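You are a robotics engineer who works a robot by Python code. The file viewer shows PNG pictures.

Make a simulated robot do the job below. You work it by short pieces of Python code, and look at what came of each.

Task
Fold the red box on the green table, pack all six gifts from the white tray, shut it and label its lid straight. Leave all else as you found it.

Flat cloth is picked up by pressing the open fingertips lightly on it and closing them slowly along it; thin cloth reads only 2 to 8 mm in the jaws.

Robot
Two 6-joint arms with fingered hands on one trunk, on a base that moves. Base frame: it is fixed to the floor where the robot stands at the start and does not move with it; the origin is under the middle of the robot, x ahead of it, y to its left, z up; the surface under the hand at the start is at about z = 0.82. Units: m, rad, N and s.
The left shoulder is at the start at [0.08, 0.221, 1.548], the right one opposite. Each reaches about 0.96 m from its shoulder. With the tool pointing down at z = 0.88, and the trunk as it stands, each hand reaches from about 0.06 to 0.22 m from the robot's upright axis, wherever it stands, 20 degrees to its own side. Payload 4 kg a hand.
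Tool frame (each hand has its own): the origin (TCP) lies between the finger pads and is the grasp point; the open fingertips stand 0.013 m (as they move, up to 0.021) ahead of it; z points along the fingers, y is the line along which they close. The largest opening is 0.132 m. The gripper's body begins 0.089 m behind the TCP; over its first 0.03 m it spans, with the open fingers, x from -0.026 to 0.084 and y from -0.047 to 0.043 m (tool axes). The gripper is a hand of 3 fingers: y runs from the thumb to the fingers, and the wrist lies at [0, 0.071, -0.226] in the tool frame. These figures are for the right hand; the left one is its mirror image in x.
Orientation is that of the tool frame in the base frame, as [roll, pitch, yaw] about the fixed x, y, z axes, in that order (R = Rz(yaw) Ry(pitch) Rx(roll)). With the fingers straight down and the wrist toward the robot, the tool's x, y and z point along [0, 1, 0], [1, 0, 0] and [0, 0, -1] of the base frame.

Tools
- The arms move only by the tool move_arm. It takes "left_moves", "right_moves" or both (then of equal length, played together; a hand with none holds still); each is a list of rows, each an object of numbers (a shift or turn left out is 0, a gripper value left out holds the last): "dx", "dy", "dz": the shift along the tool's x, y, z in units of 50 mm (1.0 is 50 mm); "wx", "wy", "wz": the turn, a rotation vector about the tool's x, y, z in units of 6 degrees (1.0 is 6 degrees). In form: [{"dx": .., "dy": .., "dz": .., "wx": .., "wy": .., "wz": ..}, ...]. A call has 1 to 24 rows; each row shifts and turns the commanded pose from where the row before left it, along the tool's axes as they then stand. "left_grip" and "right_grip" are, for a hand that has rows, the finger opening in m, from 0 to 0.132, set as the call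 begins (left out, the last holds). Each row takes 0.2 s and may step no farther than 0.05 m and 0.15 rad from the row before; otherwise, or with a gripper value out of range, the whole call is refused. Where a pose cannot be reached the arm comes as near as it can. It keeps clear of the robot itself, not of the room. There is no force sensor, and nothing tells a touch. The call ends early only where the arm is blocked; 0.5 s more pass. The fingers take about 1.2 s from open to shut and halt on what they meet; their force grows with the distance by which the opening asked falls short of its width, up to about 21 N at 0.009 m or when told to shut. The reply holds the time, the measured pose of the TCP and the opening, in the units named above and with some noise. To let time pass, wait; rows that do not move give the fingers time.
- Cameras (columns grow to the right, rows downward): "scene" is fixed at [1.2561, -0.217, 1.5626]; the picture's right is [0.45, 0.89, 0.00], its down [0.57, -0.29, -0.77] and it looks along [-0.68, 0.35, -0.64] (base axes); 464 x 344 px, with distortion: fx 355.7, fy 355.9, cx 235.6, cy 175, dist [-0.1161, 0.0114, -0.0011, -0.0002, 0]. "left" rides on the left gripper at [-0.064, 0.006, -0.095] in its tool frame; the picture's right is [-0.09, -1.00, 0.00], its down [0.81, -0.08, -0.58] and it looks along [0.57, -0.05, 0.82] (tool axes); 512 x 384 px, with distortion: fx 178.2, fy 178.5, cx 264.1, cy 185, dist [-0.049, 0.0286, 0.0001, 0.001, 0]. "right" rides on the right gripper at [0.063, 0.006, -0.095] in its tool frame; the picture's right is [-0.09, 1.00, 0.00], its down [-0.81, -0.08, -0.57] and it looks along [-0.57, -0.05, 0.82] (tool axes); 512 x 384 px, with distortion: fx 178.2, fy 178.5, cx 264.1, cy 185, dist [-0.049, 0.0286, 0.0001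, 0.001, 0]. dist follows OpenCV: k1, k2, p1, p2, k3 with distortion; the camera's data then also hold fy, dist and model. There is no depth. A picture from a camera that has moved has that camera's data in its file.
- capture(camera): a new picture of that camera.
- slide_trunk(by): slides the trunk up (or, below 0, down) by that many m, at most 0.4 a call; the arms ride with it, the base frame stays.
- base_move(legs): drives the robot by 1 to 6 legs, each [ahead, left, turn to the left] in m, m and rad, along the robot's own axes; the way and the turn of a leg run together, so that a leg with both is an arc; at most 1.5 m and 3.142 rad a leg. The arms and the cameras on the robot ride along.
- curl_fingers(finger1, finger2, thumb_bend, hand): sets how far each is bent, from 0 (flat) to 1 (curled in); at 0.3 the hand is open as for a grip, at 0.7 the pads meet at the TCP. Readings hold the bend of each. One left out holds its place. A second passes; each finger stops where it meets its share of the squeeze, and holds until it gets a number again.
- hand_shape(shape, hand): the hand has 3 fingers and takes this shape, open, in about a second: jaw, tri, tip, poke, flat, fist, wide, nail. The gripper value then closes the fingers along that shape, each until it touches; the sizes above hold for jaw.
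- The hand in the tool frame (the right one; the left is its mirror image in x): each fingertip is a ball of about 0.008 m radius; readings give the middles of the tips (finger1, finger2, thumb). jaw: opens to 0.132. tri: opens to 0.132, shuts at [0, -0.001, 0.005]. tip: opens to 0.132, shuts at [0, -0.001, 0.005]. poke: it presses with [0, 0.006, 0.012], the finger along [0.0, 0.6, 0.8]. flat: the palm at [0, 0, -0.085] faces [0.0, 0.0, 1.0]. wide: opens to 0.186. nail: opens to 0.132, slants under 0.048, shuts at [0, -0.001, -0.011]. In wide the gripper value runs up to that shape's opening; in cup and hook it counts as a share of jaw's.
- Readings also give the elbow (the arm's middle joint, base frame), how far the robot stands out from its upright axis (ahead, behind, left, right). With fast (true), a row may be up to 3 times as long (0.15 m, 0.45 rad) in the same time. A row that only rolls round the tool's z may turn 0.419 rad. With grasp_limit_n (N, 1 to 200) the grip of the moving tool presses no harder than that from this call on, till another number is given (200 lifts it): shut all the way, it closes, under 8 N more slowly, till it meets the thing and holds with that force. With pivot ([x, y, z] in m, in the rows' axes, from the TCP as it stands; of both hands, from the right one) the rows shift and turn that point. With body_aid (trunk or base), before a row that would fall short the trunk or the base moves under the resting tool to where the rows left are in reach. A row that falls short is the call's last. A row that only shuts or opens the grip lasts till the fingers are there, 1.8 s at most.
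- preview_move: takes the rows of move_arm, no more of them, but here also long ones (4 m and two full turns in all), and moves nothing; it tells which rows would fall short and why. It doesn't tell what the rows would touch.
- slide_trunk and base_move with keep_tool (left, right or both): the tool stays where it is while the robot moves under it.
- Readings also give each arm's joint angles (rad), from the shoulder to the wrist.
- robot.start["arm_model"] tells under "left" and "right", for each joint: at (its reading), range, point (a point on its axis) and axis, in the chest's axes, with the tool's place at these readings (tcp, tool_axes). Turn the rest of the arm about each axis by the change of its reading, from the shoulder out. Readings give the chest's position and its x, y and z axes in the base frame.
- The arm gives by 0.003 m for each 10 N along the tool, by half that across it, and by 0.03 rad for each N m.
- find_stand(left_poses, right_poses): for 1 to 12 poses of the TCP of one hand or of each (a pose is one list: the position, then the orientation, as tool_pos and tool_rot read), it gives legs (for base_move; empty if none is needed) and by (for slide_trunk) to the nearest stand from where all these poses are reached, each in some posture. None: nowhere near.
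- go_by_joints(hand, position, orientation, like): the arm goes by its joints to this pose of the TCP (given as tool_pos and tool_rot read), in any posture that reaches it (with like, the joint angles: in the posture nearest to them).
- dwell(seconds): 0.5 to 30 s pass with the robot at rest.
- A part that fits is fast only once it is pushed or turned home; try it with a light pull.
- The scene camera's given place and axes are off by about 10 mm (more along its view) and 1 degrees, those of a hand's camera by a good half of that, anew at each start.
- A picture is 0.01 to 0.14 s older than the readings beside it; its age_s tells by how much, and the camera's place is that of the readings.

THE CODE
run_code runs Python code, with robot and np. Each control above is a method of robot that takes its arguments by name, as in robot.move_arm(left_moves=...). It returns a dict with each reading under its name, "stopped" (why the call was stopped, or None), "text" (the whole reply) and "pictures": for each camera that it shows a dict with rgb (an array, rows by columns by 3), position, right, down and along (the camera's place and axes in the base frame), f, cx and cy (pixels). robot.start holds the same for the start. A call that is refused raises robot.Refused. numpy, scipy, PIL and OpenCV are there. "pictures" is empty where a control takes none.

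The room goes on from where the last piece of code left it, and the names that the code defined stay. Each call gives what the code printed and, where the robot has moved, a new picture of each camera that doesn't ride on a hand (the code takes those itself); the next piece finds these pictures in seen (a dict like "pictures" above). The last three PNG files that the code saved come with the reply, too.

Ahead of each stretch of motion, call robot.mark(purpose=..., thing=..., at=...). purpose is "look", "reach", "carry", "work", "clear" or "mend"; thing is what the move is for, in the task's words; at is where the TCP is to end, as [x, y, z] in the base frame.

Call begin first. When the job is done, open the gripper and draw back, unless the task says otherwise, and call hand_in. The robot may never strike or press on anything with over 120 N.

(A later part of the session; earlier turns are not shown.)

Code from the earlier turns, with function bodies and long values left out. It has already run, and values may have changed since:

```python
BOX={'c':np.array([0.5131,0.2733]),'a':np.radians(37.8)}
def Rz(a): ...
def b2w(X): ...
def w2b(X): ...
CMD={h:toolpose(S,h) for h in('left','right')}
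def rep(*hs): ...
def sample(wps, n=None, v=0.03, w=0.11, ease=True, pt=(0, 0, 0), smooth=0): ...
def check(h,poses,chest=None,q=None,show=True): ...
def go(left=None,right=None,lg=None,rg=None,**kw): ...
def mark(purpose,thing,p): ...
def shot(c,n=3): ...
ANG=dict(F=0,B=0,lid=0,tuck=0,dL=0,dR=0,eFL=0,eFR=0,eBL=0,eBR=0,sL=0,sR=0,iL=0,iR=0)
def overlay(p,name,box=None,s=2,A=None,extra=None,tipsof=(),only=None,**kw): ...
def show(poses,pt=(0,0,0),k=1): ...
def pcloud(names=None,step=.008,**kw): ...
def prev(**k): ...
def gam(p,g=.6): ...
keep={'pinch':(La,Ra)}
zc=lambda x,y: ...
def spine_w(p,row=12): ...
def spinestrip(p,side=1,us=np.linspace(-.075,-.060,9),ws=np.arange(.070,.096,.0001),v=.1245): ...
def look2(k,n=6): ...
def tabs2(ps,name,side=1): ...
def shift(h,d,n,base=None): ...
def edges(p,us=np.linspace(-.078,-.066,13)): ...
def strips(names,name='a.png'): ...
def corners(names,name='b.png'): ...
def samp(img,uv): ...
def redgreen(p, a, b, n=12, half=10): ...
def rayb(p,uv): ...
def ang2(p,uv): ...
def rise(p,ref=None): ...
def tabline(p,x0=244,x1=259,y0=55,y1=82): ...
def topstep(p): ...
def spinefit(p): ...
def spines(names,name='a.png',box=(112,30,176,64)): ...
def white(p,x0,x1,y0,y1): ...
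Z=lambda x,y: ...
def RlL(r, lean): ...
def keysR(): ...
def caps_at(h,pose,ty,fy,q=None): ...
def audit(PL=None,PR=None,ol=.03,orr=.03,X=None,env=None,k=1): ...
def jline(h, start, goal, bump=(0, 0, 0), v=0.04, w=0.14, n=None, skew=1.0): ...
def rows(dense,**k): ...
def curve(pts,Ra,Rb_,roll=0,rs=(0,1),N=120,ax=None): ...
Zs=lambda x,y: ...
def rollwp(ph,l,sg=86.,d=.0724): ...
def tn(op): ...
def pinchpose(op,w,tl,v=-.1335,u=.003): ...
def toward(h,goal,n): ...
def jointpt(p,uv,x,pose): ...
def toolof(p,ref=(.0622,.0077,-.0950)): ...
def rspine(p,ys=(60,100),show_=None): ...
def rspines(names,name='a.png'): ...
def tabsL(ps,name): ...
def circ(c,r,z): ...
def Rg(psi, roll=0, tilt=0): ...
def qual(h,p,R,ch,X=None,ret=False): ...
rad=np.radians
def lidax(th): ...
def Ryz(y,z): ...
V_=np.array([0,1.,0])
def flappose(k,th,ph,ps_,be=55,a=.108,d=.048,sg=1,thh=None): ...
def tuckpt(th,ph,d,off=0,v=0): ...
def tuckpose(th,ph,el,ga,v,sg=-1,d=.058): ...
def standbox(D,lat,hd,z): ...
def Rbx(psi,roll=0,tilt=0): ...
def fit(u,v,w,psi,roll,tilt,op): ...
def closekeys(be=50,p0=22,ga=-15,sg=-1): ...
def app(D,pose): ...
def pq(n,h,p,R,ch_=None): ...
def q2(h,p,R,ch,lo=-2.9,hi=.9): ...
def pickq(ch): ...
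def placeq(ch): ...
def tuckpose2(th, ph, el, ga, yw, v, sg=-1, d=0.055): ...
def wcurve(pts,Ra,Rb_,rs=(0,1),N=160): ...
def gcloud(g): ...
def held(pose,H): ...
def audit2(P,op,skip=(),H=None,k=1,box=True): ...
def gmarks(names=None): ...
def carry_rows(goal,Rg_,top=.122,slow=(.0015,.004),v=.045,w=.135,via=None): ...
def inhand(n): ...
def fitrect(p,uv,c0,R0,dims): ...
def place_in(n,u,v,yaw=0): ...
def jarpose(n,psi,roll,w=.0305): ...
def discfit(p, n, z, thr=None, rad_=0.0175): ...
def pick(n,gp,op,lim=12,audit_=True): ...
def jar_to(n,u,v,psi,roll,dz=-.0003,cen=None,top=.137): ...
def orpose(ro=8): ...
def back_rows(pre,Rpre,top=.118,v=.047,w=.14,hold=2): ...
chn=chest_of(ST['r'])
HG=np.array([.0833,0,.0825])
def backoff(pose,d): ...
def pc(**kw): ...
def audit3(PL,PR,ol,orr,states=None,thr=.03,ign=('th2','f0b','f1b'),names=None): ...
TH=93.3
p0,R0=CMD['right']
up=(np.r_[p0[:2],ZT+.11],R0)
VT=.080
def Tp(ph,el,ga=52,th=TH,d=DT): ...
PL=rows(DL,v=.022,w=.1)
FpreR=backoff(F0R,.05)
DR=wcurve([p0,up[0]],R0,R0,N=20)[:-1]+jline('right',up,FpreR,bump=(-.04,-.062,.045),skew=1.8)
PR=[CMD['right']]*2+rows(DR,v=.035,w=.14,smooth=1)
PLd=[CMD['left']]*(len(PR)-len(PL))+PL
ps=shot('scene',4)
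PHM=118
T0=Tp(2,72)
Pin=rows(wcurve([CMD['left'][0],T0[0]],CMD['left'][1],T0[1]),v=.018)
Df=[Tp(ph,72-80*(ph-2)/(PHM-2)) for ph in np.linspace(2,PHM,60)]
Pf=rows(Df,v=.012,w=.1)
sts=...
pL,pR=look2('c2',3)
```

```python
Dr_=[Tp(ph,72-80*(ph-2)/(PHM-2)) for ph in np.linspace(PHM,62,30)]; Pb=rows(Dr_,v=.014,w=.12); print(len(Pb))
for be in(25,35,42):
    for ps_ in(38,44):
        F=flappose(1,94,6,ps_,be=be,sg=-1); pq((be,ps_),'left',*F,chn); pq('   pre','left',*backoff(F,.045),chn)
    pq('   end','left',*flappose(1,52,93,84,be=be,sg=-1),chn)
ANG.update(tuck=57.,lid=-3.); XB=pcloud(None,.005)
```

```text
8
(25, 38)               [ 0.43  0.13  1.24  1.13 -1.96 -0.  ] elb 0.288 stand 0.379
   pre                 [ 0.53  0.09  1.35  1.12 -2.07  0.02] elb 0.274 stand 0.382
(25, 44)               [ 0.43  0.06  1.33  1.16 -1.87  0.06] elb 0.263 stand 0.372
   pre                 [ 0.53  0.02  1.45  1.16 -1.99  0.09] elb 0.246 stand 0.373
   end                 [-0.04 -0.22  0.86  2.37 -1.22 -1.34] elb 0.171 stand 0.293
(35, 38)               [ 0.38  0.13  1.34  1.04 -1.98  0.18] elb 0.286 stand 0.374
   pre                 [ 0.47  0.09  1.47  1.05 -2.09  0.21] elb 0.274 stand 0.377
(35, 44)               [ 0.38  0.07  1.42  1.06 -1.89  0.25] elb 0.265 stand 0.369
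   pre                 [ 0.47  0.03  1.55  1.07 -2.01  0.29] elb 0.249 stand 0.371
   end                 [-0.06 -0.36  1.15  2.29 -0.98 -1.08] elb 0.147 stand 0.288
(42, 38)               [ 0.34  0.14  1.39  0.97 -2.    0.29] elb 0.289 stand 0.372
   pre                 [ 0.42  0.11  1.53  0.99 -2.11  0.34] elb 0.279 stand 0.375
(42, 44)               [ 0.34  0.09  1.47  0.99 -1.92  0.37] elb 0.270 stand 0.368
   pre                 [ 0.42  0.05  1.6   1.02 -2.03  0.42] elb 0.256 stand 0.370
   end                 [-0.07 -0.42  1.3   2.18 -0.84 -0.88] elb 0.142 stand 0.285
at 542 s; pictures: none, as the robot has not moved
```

```python
BL=34; BR=50
def FL(th,ph,ps_,thh=None): return flappose(1,th,ph,ps_,be=BL,sg=-1,thh=thh)
def FR(th,ph,ps_,thh=None): return flappose(-1,th,ph,ps_,be=BR,sg=1,thh=thh)
def flapseq(th0=94.5,th1=93,th2=51,pl0=6,pr0=2,phm=93,n1=15,n2=11):
    L=[];R=[];S_=[]
    ez=lambda n:(lambda w:np.cumsum(w)/w.sum())(np.r_[.45,.85,np.ones(n-4),.85,.45])
    for s in ez(n1):
        th=th0+(th1-th0)*s; a=pl0+(phm-pl0)*s; b=pr0+(phm-pr0)*s
        L.append(FL(th,a,42+(84-42)*s)); R.append(FR(th,b,22+(80-22)*s)); S_.append(dict(lid=91.6-th,dL=a,dR=b))
    for s in ez(n2):
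        th=th1+(th2-th1)*s; L.append(FL(th,phm,84)); R.append(FR(th,phm,80)); S_.append(dict(lid=91.6-th,dL=phm,dR=phm))
    return L,R,S_
L_,R_,S_=flapseq()
F0L=FL(94.5,6,42); FpreL=(F0L[0]+Rz(BOX['a'])@[-.008,.04,.018],FL(94.5,6,52)[1]); pq('F0L','left',*F0L,chn); pq('pre','left',*FpreL,chn)
rel=backoff(Pb[-1],.062); Po=rows(wcurve([Pb[-1][0],rel[0]],rel[1],rel[1]),v=.025)
Dm=jline('left',rel,FpreL,bump=(-.015,.02,0)); Pm=rows(Dm,v=.03,w=.135)
Pi=rows(wcurve([FpreL[0],F0L[0]],FpreL[1],F0L[1]),v=.015,w=.07)
q=check('left',Pb+Po+Pm+Pi+L_); check('right',[FR(94.5,2,22)]+R_); show(Po+Pm+Pi)
audit3(Po+Pm+Pi,None,[.035]*len(Po)+[.056],.049,ign=(),thr=.04)
audit3(L_,R_,.003,.003,states=S_,thr=.04)
```

```text
F0L                    [ 0.39  0.09  1.38  1.06 -1.92  0.21] elb 0.273 stand 0.371
pre                    [ 0.48  0.01  1.54  1.09 -1.88  0.32] elb 0.244 stand 0.371
left 59 rows: ik err 0.0000 margin 0.09 max step 0.23 stand clear 0.288 (row 56) min|q6| 0.71 end q [-0.06 -0.33  1.08  2.32 -1.03 -1.15]
right 27 rows: ik err 0.0000 margin 0.26 max step 0.17 stand clear 0.055 (row 26) min|q6| 0.79 end q [-0.94 -0.26  1.26 -1.55 -1.45  0.35]
[[42, 92, 274], [31, 108, 280], [20, 124, 287], [15, 132, 290], [15, 135, 285], [17, 140, 277], [19, 148, 268], [22, 155, 259], [25, 163, 251], [28, 170, 244], [32, 177, 238], [37, 183, 232], [42, 189, 227], [47, 194, 223], [53, 198, 220], [59, 200, 217], [65, 202, 215], [70, 203, 213], [74, 203, 212], [76, 204, 211], [77, 198, 209], [79, 189, 205], [82, 178, 200], [83, 169, 196], [84, 164, 193]]
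{'Lbox': (0.011, 'th2', 0), 'Rbox': (0.023, 'th2', 0)}
{'Lbox': (0.019, 'f1a', 0), 'Rbox': (0.023, 'th1', 0)}
at 542 s; pictures: none, as the robot has not moved
```

```python
audit3(Po+Pm,None,.056,.049,ign=(),thr=.04); prev(left=Pb+Po+Pm[:12])
go(left=Pb)
mark('reach','left dust flap of the red box',F0L[0])
go(left=[CMD['left']]+Po+Pm,lg=.056); rep()
pL,pR=look2('c3',3); ps=shot('scene',6); keep['c3s']=ps
overlay(gam(pL,.7),'a.png',s=2,only=['lid','tuck','dL','sL']); overlay(gam(pR,.7),'b.png',s=2,only=['lid','tuck','dR','F','sR']); overlay(ps,'c.png',box=(180,20,380,230),s=5,only=['lid','tuck','dL','dR','sR'])
```

```text
{'Lbox': (0.021, 'th2', 0), 'Rbox': (0.023, 'th2', 0)}
every row is in reach
left 
left tcp(box) [ 78.  203.2 210.5] err [ 1.5 -0.3 -0.8] [-0.2  0.1  0.2] open 0.0558 bend [0.53, 0.53, 0.53] q [ 0.48 -0.    1.56  1.09 -1.88  0.32]
    tips(box) [[108.6, 225.2, 214.5], [96.7, 232.9, 196.0], [57.4, 171.5, 209.8]] local [[-11.2, 35.8, 5.0], [12.1, 35.6, 5.0], [0.2, -37.6, 4.0]]
right tcp(box) [  76.8 -193.4  232.5] err [-0.3  0.  -0.4] [ 0.   0.2 -0.3] open 0.0481 bend [0.55, 0.55, 0.55] q [ 0.17 -0.07  1.83  0.45 -0.98 -2.79]
    tips(box) [[44.8, -185.7, 222.1], [52.1, -170.0, 237.7], [109.0, -204.6, 227.2]] local [[11.5, 31.9, 6.4], [-11.7, 32.0, 5.0], [0.6, -34.3, 3.8]]
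t 550.3 chest [0.1102, 0.1299, 1.5817] base [0.1061, 0.1302, 0.331]
at 550 s; pictures: scene, a.png, b.png, c.png
```

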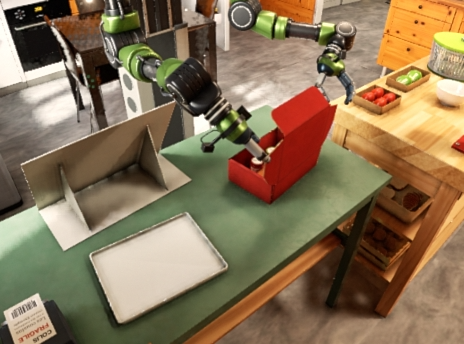

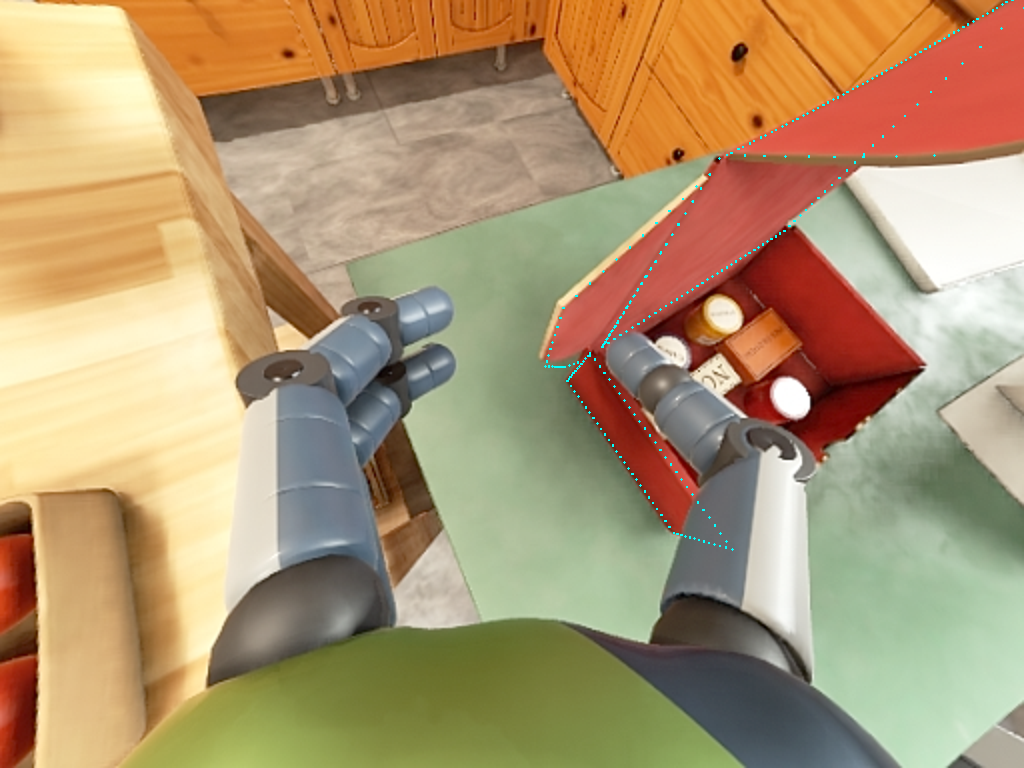

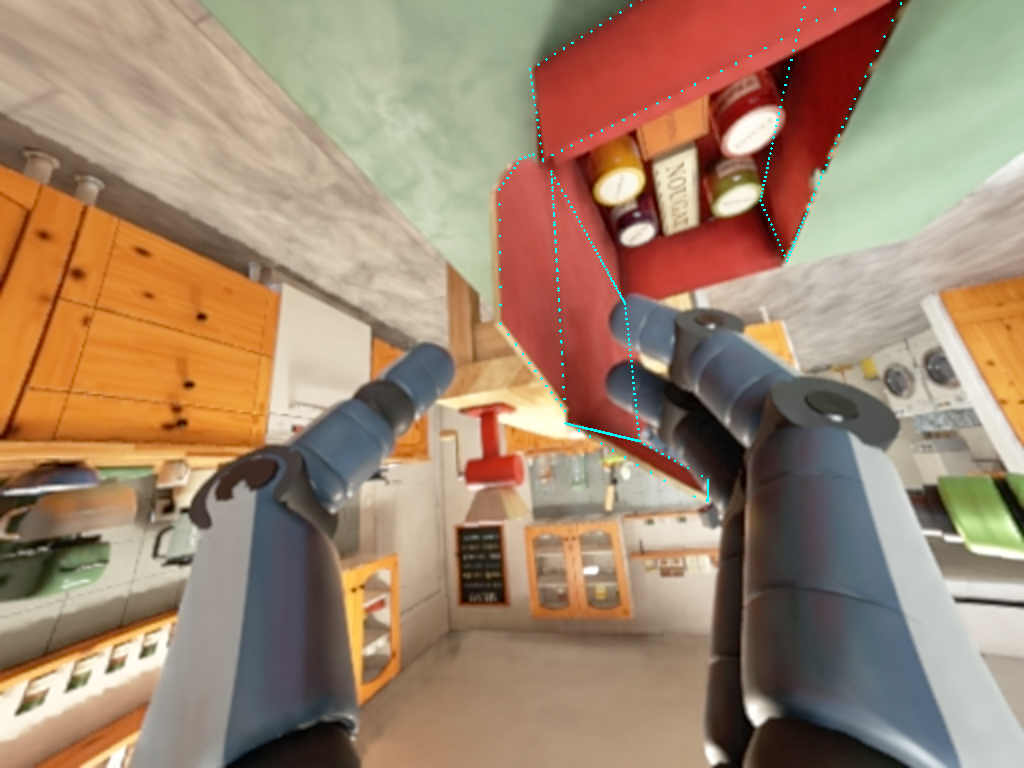

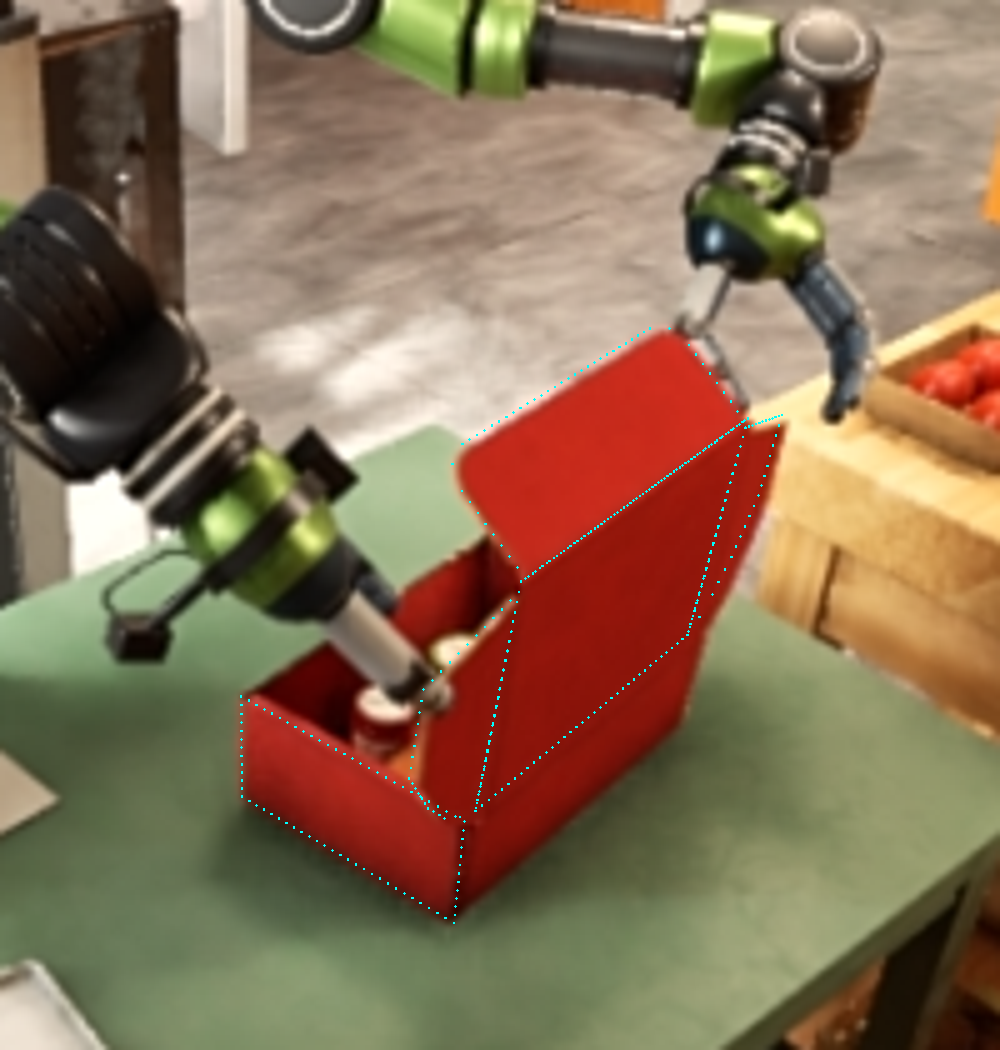

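```python
F0L=FL(95,6,42); F0R=FR(95,2,22)
Pi=rows(wcurve([CMD['left'][0],F0L[0]],CMD['left'][1],F0L[1]),v=.015,w=.07); Pj=sample([CMD['right'],F0R],n=len(Pi))
audit3(Pi,Pj,.04,.032,ign=(),thr=.04)
go(left=Pi,right=Pj,lg=.04,rg=.032); go(left=[CMD['left']],right=[CMD['right']],lg=0.,rg=0.,grasp_limit_n=9); rep()
pL,pR=look2('c4',3); ps=shot('scene',3)
overlay(gam(pL,.7),'a.png',box=(130,30,450,290),s=3,only=['lid','tuck','dL','sL']); overlay(gam(pR,.7),'b.png',box=(130,0,450,290),s=3,only=['lid','tuck','dR','F','sR']); overlay(ps,'c.png',box=(180,20,380,230),s=5,only=['lid','tuck','dL','dR','sR'])
```

```text
{'Lbox': (0.011, 'f0b', 3), 'Rbox': (0.007, 'th2', 1)}
left tcp(box) [ 87.4 162.4 192.8] err [ 2.  -1.1 -0.5] [ 0.  -0.1  0. ] open 0.0069 bend [0.72, 0.69, 0.67] q [ 0.38  0.09  1.39  1.06 -1.92  0.22]
    tips(box) [[98.8, 158.5, 199.5], [92.1, 170.9, 179.9], [80.2, 152.8, 191.4]] local [[-12.0, 5.4, 4.2], [11.7, 10.0, 5.0], [0.3, -11.7, 3.1]]
right tcp(box) [  90.3 -162.8  191.3] err [ 0.1  0.9 -2.5] [-0.1  0.1  0.1] open 0.0023 bend [0.71, 0.68, 0.72] q [ 0.08 -0.03  1.68  0.41 -0.87 -2.74]
    tips(box) [[82.7, -167.1, 180.9], [85.6, -145.9, 194.4], [99.0, -165.0, 188.2]] local [[12.1, 4.6, 4.2], [-12.3, 10.9, 6.8], [0.5, -9.1, 2.6]]
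t 554.3 chest [0.109, 0.1298, 1.5817] base [0.1061, 0.1302, 0.331]
at 554 s; pictures: scene, a.png, b.png, c.png
```

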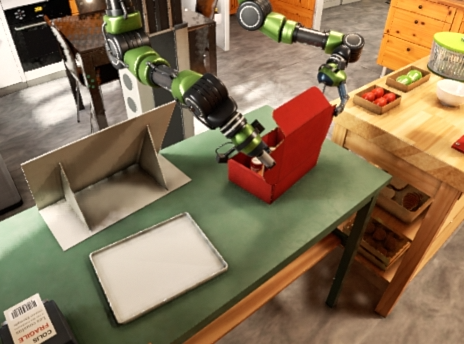

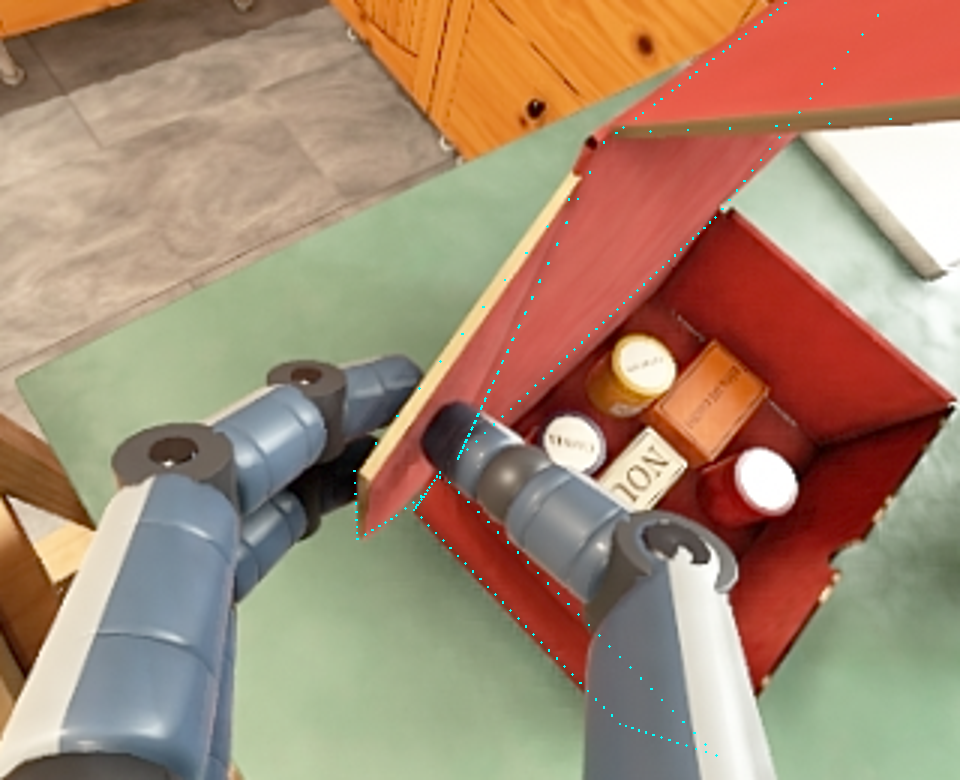

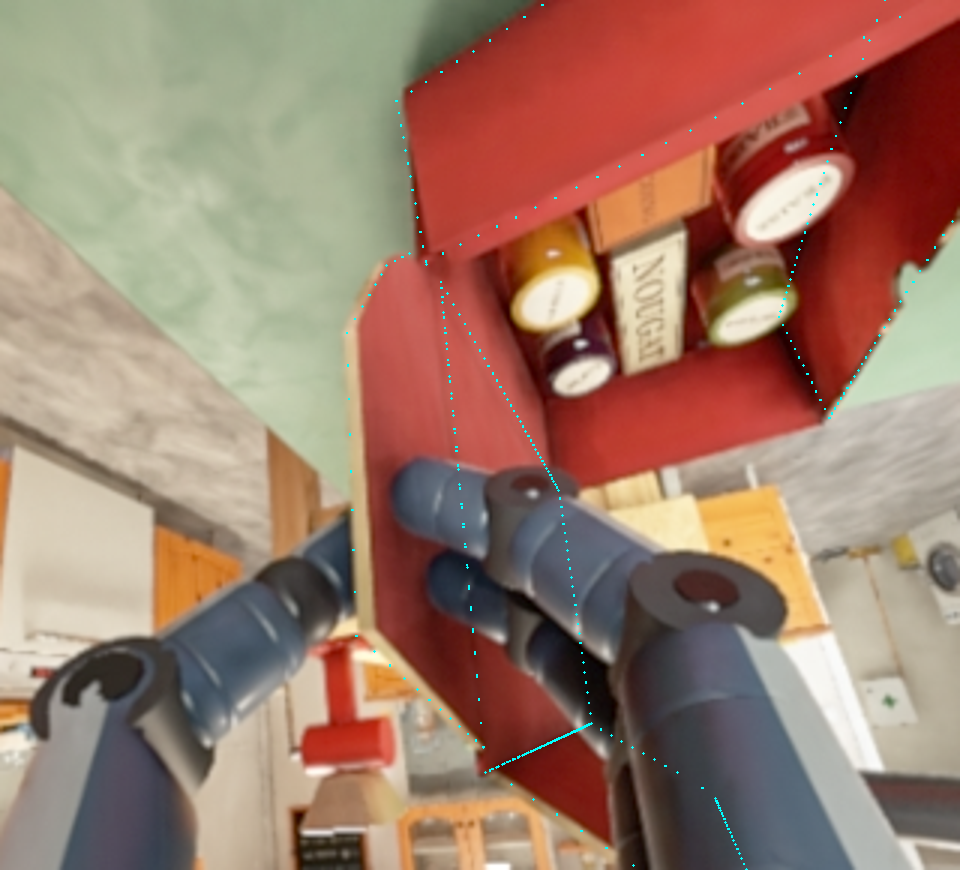

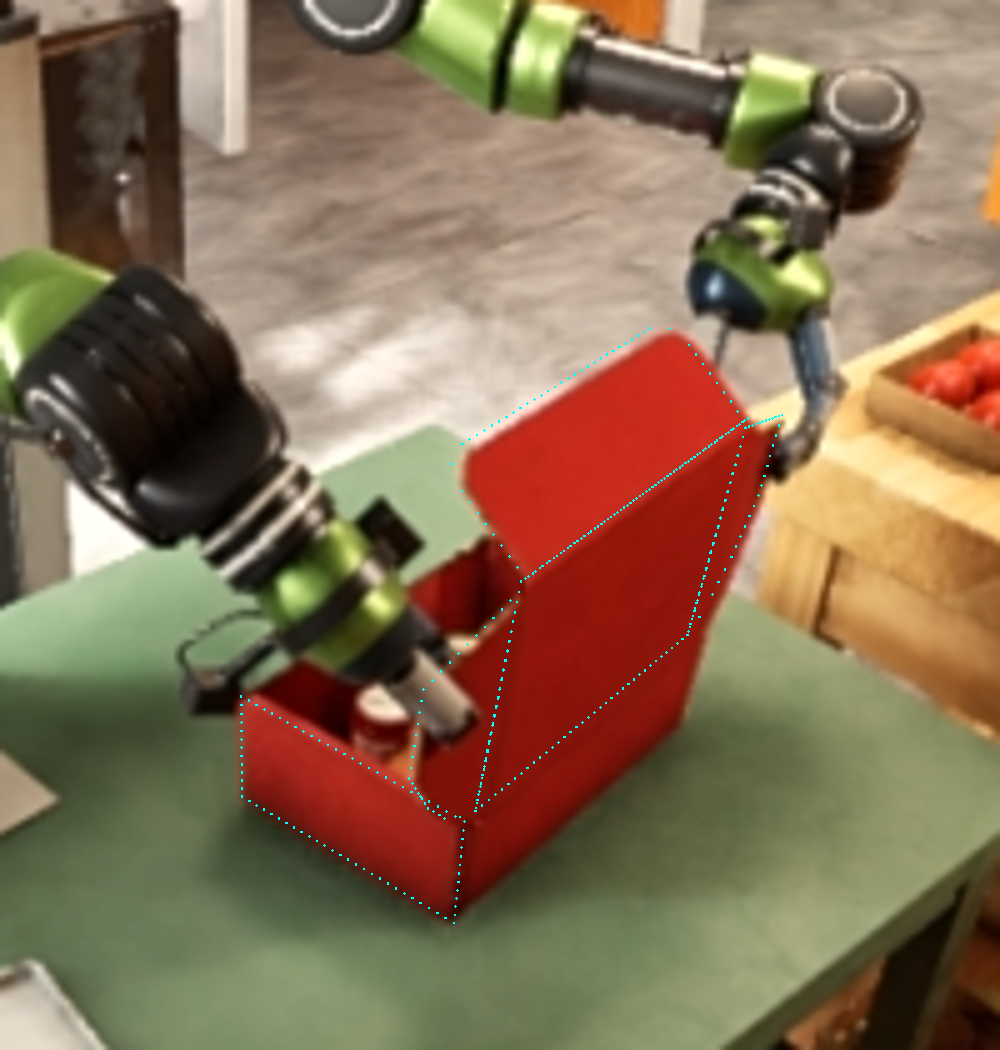

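```python
L_,R_,S_=flapseq(th0=95,th1=93.5); prev(left=L_[:24],right=R_[:24])
mark('work','dust flaps of the red box: fold them in and lower the lid',R_[-1][0])
go(left=L_[:15],right=R_[:15]); rep()
pL,pR=look2('c5',3); ps=shot('scene',3); kw=S_[14]
overlay(gam(pL,.7),'a.png',s=2,only=['lid','tuck','dL','dR','iL','sL'],**kw); overlay(gam(pR,.7),'b.png',s=2,only=['lid','tuck','dR','dL','iR','sR'],**kw); overlay(ps,'c.png',box=(180,20,380,230),s=5,only=['lid','tuck','dL','dR','sR'],**kw)
```

```text
every row is in reach
left 
left tcp(box) [ 43.  112.1 196. ] err [4.5 1.2 0. ] [-0.2 -0.2  0.6] open 0.0031 bend [0.71, 0.71, 0.68] q [-0.02 -0.39  1.86  1.03 -0.89  0.75]
    tips(box) [[54.5, 117.3, 203.3], [39.5, 118.0, 183.6], [44.0, 102.7, 194.1]] local [[-12.5, 6.2, 4.2], [12.3, 5.7, 4.3], [0.5, -9.2, 2.7]]
right tcp(box) [  39.  -112.4  195.7] err [-0.4 -1.4 -1.1] [-0.1  0.2 -0.2] open 0.0009 bend [0.7, 0.72, 0.69] q [-0.56 -0.17  1.82 -0.87 -1.42 -0.95]
    tips(box) [[31.7, -106.9, 184.6], [49.6, -106.4, 198.8], [42.7, -122.3, 192.0]] local [[11.7, 6.6, 5.2], [-11.0, 4.2, 4.3], [0.6, -10.4, 4.0]]
t 557.9 chest [0.1094, 0.1304, 1.5826] base [0.1061, 0.1302, 0.331]
at 558 s; pictures: scene, a.png, b.png, c.png
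```

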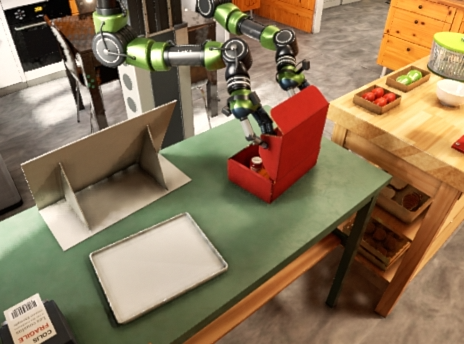

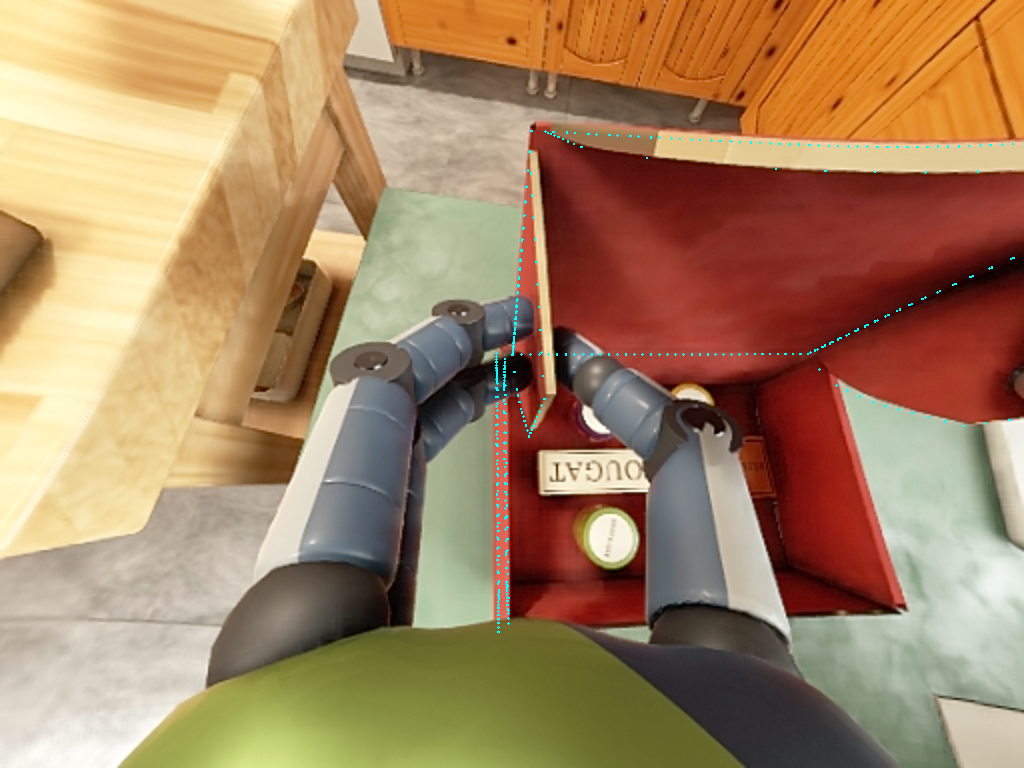

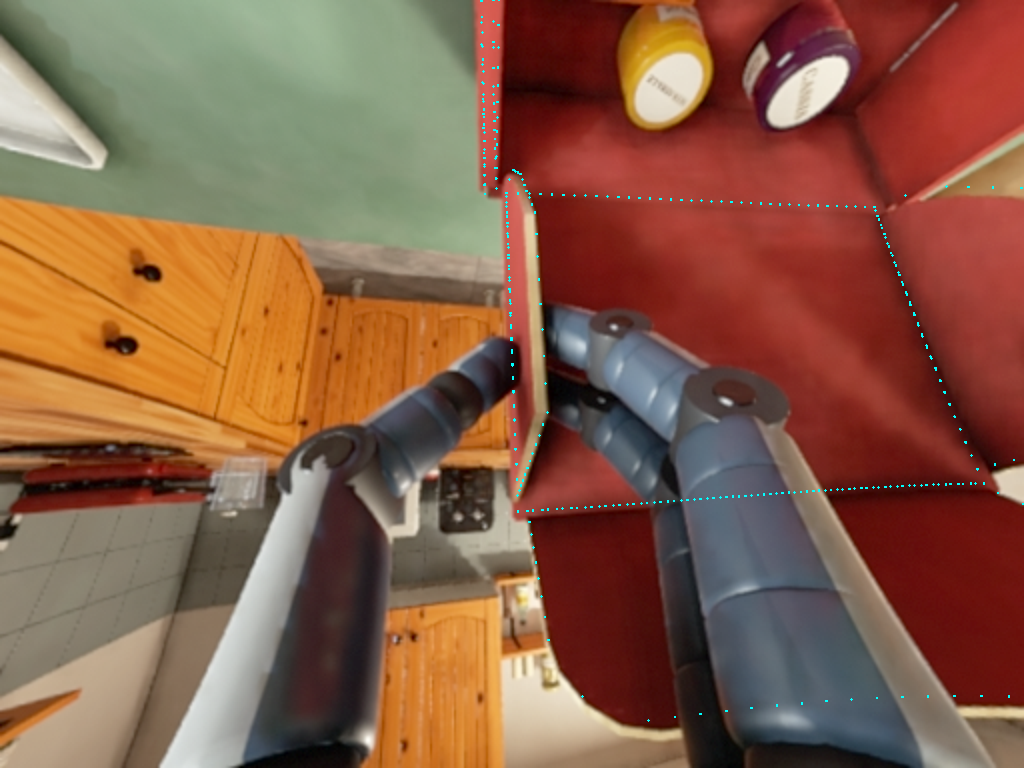

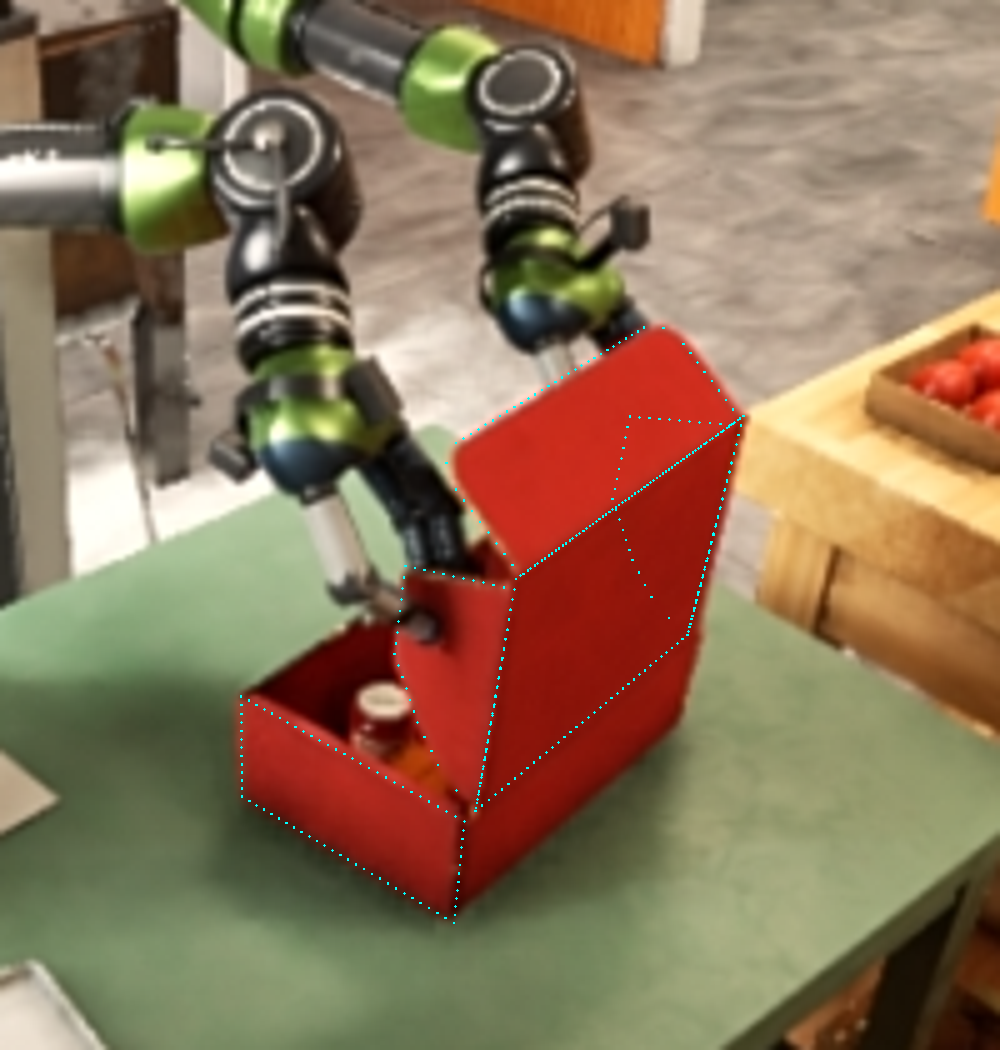

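```python
prev(left=L_[15:],right=R_[15:])
go(left=L_[15:],right=R_[15:]); rep()
pL,pR=look2('c6',3); ps=shot('scene',4); keep['c6s']=ps; kw=S_[-1]
overlay(gam(pL,.7),'a.png',s=2,only=['lid','tuck','dL','dR','iL','sL'],**kw); overlay(gam(pR,.7),'b.png',s=2,only=['lid','tuck','dR','dL','iR','sR'],**kw); overlay(ps,'c.png',box=(180,20,380,230),s=5,only=['lid','tuck','dR','sR'],**kw)
```

```text
every row is in reach
left 
left tcp(box) [-25.5 110.7 138.4] err [ 0.9 -0.1  2.5] [-0.2 -0.2  0.2] open 0.0029 bend [0.71, 0.72, 0.68] q [-0.08 -0.34  1.09  2.35 -1.02 -1.16]
    tips(box) [[-22.2, 116.1, 151.2], [-19.9, 116.4, 126.6], [-23.3, 99.7, 138.4]] local [[-12.1, 6.4, 3.9], [12.6, 5.3, 4.0], [-0.4, -10.8, 3.0]]
right tcp(box) [ -27.5 -110.8  138.8] err [-1.2  0.2  1.6] [ 0.1 -0.   0. ] open 0.0015 bend [0.71, 0.71, 0.69] q [-0.95 -0.27  1.28 -1.55 -1.45  0.35]
    tips(box) [[-26.5, -104.5, 125.4], [-21.9, -104.7, 148.2], [-22.3, -120.6, 138.6]] local [[12.1, 7.5, 4.3], [-11.0, 4.2, 4.3], [0.6, -10.4, 4.0]]
t 560.7 chest [0.1075, 0.1279, 1.5814] base [0.1061, 0.1302, 0.331]
at 561 s; pictures: scene, a.png, b.png, c.png
```

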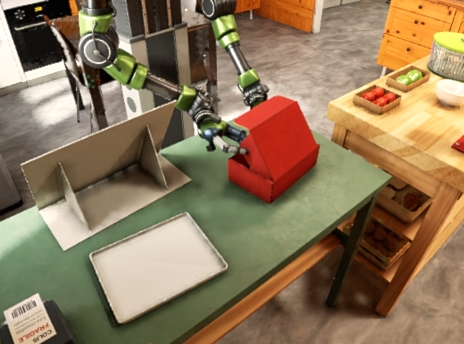

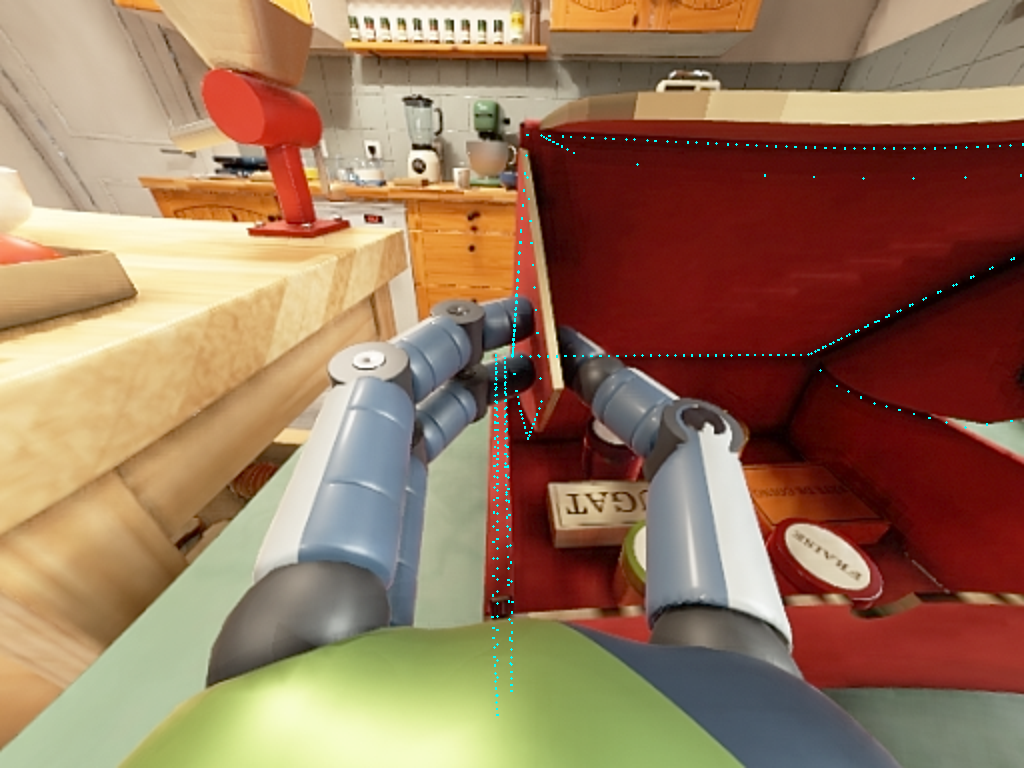

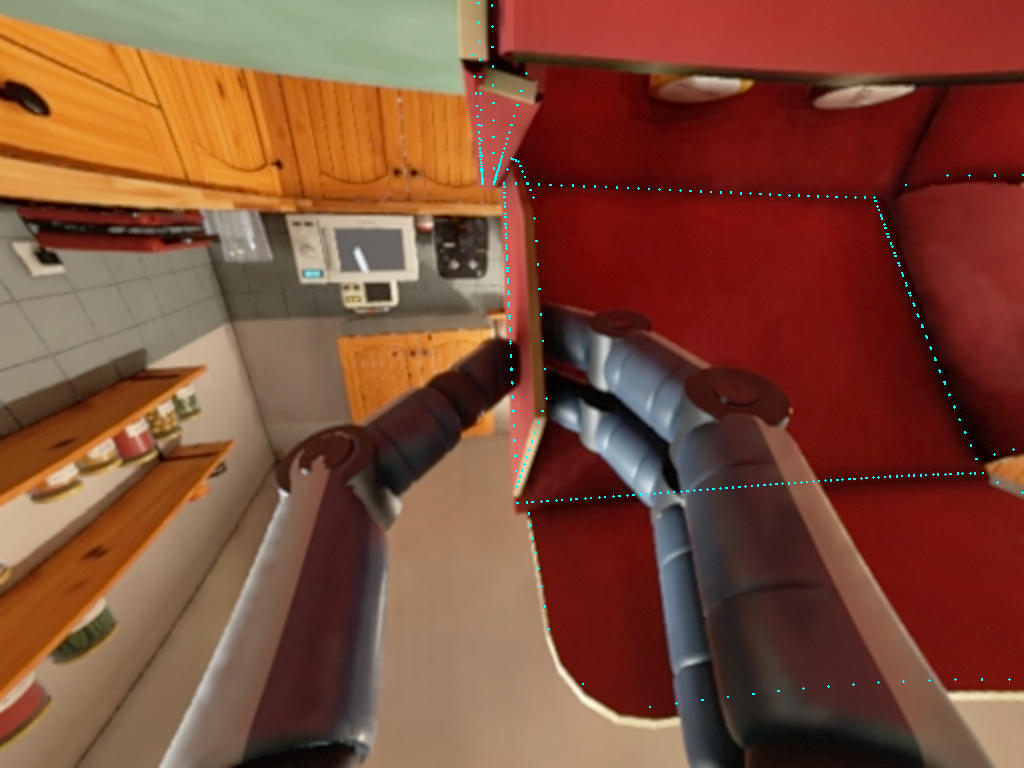

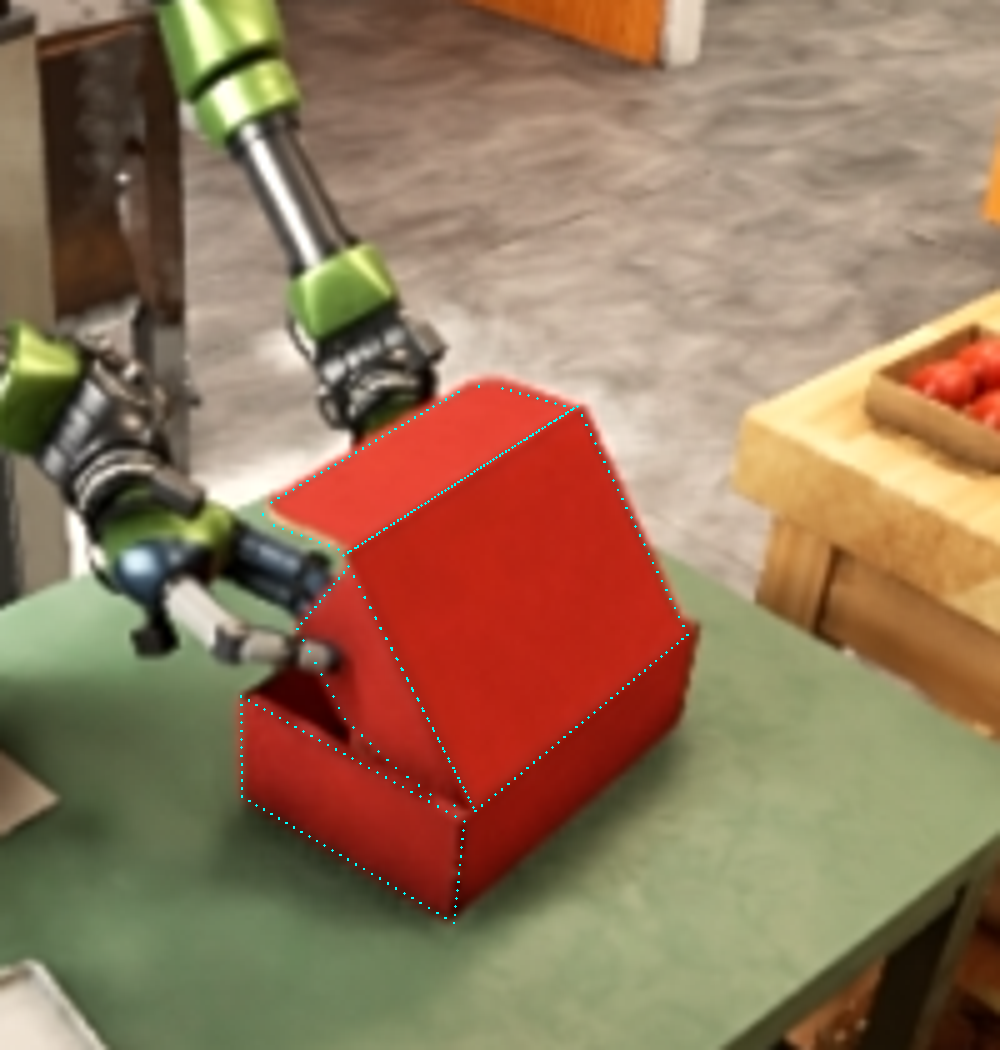

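```python
ANG.update(lid=91.6-51.5,dL=92.,dR=92.,tuck=56.); XB=pcloud(None,.005)
TIP0=np.array([[.012,.008,.005],[-.012,.008,.005],[0,-.009,.004]])
def touch(pt,nrm,R,gap=0,lead=None):
    # TCP pose at which the leading shut fingertip lies on the board's face at pt (box frame; pt on the mid-plane, nrm outward)
    nw=Rz(BOX['a'])@nrm; T_=TIP0@R.T; i=np.argmin(T_@nw) if lead is None else lead
    return b2w(pt+nrm*(.0095+gap))-T_[i]-nw*((T_@nw).min()-(T_@nw)[i]),R
def lidQ(th,a=.118,v=.035,gap=0,roll=-22,tilt=8,psi=90):
    A,N=lidax(th); return touch(HG+A*a+V_*v,-N,Rbx(psi,roll,tilt),gap,0)
def tuckP(th,ph,pitch,d=.055,v=-.012,gap=0):
    T,M=lidax(th-ph); return touch(tuckpt(th,ph,d,0,v),-M,Rbx(90,-pitch,0),gap,0)
for th in(51,42,20,0):
    pq(('Q',th),'left',*lidQ(th),chn)
for s in((45,56,45),(42,80,58),(42,107,72),(30,107,78),(21,104,80)):
    P_=tuckP(*s); pq(('P',s),'right',*P_,chn); print('     tips',np.round(w2b(P_[0]+TIP0@P_[1].T)*1000).tolist(),'tuck tip',np.round(tuckpt(s[0],s[1],.074)*1000))
    audit3([lidQ(s[0])],[P_],0.,0.,states=[dict(lid=91.6-s[0],tuck=s[1])],thr=.05)
```

```text
('Q', 51)              [-0.23 -0.17  1.85  0.76 -1.16  1.6 ] elb 0.188 stand 0.269
('Q', 42)              [-0.24 -0.21  1.85  0.77 -1.12  1.58] elb 0.181 stand 0.259
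('Q', 20)              [-0.27 -0.27  1.79  0.8  -1.02  1.51] elb 0.174 stand 0.242
('Q', 0)               [-0.28 -0.27  1.68  0.86 -0.93  1.41] elb 0.175 stand 0.236
('P', (45, 56, 45))    [-1.14 -0.18  1.8  -0.98 -1.93 -0.39] elb 0.215 stand 0.135
     tips [[-86.0, -12.0, 195.0], [-69.0, -12.0, 212.0], [-79.0, -29.0, 204.0]] tuck tip [-103.    0.  182.]
{'Lbox': (0.011, 'f0a', 0), 'Rbox': (0.031, 'f0a', 0), 'pair': (0.027, 'fore', 'wrist', 0)}
('P', (42, 80, 58))    [-1.24 -0.19  1.6  -1.07 -1.87 -0.06] elb 0.219 stand 0.133
     tips [[-86.0, -12.0, 164.0], [-73.0, -12.0, 184.0], [-80.0, -29.0, 175.0]] tuck tip [-95.   0. 145.]
{'Lbox': (0.013, 'f0a', 0), 'Rbox': (0.035, 'f0a', 0), 'pair': (0.047, 'fore', 'wrist', 0)}
('P', (42, 107, 72))   [-1.27 -0.12  1.32 -1.2  -1.82  0.26] elb 0.209 stand 0.126
     tips [[-68.0, -12.0, 144.0], [-61.0, -12.0, 167.0], [-65.0, -29.0, 156.0]] tuck tip [-68.   0. 123.]
{'Lbox': (0.013, 'f0a', 0), 'Rbox': (0.036, 'f0a', 0)}
('P', (30, 107, 78))   [-1.33 -0.04  1.04 -1.2  -1.83  0.51] elb 0.196 stand 0.124
     tips [[-78.0, -12.0, 112.0], [-73.0, -12.0, 135.0], [-76.0, -29.0, 123.0]] tuck tip [-73.   0.  91.]
{'Lbox': (0.019, 'f0a', 0), 'Rbox': (0.036, 'f0a', 0)}
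('P', (21, 104, 80))   [-1.35  0.04  0.82 -1.17 -1.81  0.67] elb 0.186 stand 0.122
     tips [[-84.0, -12.0, 87.0], [-80.0, -12.0, 111.0], [-83.0, -29.0, 99.0]] tuck tip [-76.   0.  67.]
{'Lbox': (0.023, 'f0a', 0), 'Rbox': (0.027, 'f0a', 0), 'Rtbl': (0.033, 'cam', 0)}
at 561 s; pictures: none, as the robot has not moved
```

```python
def lidQ(th,a=.118,v=.03,gap=0,roll=-16,tilt=14,psi=90):
    A,N=lidax(th); return touch(HG+A*a+V_*v,-N,Rbx(psi,roll,tilt),gap,0)
def tuckP(th,ph,pitch,d=.058,v=-.012,gap=0,yaw=18):
    T,M=lidax(th-ph); R=Rz(rad(yaw))@Rbx(90,-pitch,0)
    while True:
        P_=touch(tuckpt(th,ph,d,0,v),-M,R,gap,0)
        if w2b(P_[0]+TIP0@R.T)[:,2].min()>=.0955: return P_
        d-=.0005
for th in(51,20,0): pq(('Q',th),'left',*lidQ(th),chn); print('     tips',np.round(w2b(lidQ(th)[0]+TIP0@lidQ(th)[1].T)*1000).tolist())
for s in((45,56,45),(42,80,58),(42,107,72),(30,107,78),(21,104,80)):
    P_=tuckP(*s); pq(('P',s),'right',*P_,chn); T_=w2b(P_[0]+TIP0@P_[1].T); print('     tips',np.round(T_*1000).tolist(),'off',np.round(-(T_-tuckpt(s[0],s[1],0))@lidax(s[0]-s[1])[1]*1000,1),'tuck tip',np.round(tuckpt(s[0],s[1],.074)*1000))
    audit3([lidQ(s[0])],[P_],0.,0.,states=[dict(lid=91.6-s[0],tuck=s[1])],thr=.06)
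Qpre=lidQ(51.5,gap=.012); l0=w2b(CMD['left'][0]); qb=w2b(Qpre[0]); print(np.round(qb*1000))
DL=curve([l0,l0+[-.04,.008,-.002],l0+[-.055,.045,.01],(-.05,.185,.19),(.0,.16,.225),(.03,.09,.215),qb],CMD['left'][1],Qpre[1],rs=(.2,.85)); PL=[CMD['left']]+rows(DL,v=.028,w=.12); check('left',PL); show(PL)
audit3(PL[2:],None,.03,.003,ign=(),thr=.04); prev(left=PL)
```

```text
('Q', 51)              [-0.16 -0.12  1.79  0.9  -1.26  1.6 ] elb 0.197 stand 0.283
     tips [[16.0, 30.0, 180.0], [39.0, 32.0, 187.0], [28.0, 15.0, 188.0]]
('Q', 20)              [-0.18 -0.22  1.74  0.94 -1.14  1.49] elb 0.178 stand 0.257
     tips [[-24.0, 30.0, 132.0], [-1.0, 32.0, 138.0], [-13.0, 15.0, 140.0]]
('Q', 0)               [-0.19 -0.22  1.62  0.98 -1.07  1.39] elb 0.177 stand 0.253
     tips [[-35.0, 30.0, 92.0], [-12.0, 32.0, 98.0], [-23.0, 15.0, 100.0]]
('P', (45, 56, 45))    [-1.1  -0.32  1.91 -1.   -1.62 -0.57] elb 0.237 stand 0.120
     tips [[-89.0, -12.0, 195.0], [-73.0, -7.0, 212.0], [-77.0, -26.0, 204.0]] off [ 9.5 23.1 16.1] tuck tip [-103.    0.  182.]
{'Lbox': (0.012, 'f0a', 0), 'Rbox': (0.035, 'f0a', 0), 'pair': (0.055, 'pack', 'f1a', 0)}
('P', (42, 80, 58))    [-1.2  -0.34  1.72 -1.15 -1.53 -0.19] elb 0.249 stand 0.100
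     tips [[-88.0, -12.0, 162.0], [-76.0, -8.0, 182.0], [-77.0, -26.0, 173.0]] off [ 9.5 18.1 11.5] tuck tip [-95.   0. 145.]
{'Lbox': (0.013, 'f0a', 0), 'Rbox': (0.032, 'th1', 0)}
('P', (42, 107, 72))   [-1.22 -0.3   1.47 -1.35 -1.49  0.18] elb 0.240 stand 0.094
     tips [[-71.0, -12.0, 143.0], [-64.0, -10.0, 165.0], [-64.0, -27.0, 154.0]] off [11.7 14.9  9.5] tuck tip [-68.   0. 123.]
{'Lbox': (0.013, 'f0a', 0), 'Rbox': (0.028, 'th1', 0)}
('P', (30, 107, 78))   [-1.29 -0.22  1.21 -1.4  -1.54  0.45] elb 0.228 stand 0.092
     tips [[-82.0, -12.0, 109.0], [-77.0, -10.0, 133.0], [-75.0, -28.0, 121.0]] off [13.3 14.   9.5] tuck tip [-73.   0.  91.]
{'Lbox': (0.019, 'f0a', 0), 'Rbox': (0.027, 'th1', 0), 'pair': (0.059, 'f0b', 'f1b', 0), 'Rtbl': (0.059, 'cam', 0)}
('P', (21, 104, 80))   [-1.31 -0.18  1.09 -1.41 -1.56  0.55] elb 0.220 stand 0.093
     tips [[-87.0, -12.0, 96.0], [-83.0, -11.0, 119.0], [-81.0, -28.0, 108.0]] off [14.3 13.2  9.5] tuck tip [-76.   0.  67.]
{'Lbox': (0.022, 'f0a', 0), 'Rbox': (0.027, 'th1', 0), 'pair': (0.056, 'f0b', 'f1b', 0), 'Rtbl': (0.041, 'cam', 0)}
[ 37.  24. 198.]
left 19 rows: ik err 0.0000 margin 0.54 max step 0.28 stand clear 0.284 (row 18) min|q6| 1.03 end q [-0.15 -0.09  1.79  0.9  -1.28  1.61]
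[[-26, 111, 136], [-39, 111, 135], [-61, 116, 134], [-77, 137, 138], [-81, 156, 146], [-76, 169, 158], [-65, 180, 173], [-52, 185, 188], [-38, 183, 201], [-22, 176, 214], [-7, 166, 223], [4, 155, 225], [14, 139, 223], [22, 120, 220], [28, 100, 217], [31, 82, 213], [35, 58, 208], [37, 36, 202], [37, 24, 198]]
{'Lbox': (0.011, 'th2', 0), 'Rbox': (-0.0, 'f0b', 0)}
left hand would fall short: row 5, 6, 7, 8, 9 (row 5: the arm would meet the robot's body; short by 0.009 m and 0.035 rad; another posture of the arm reaches the last pose; with body_aid the robot looks for a place from which the rows are in reach)
left
at 561 s; pictures: scene
```

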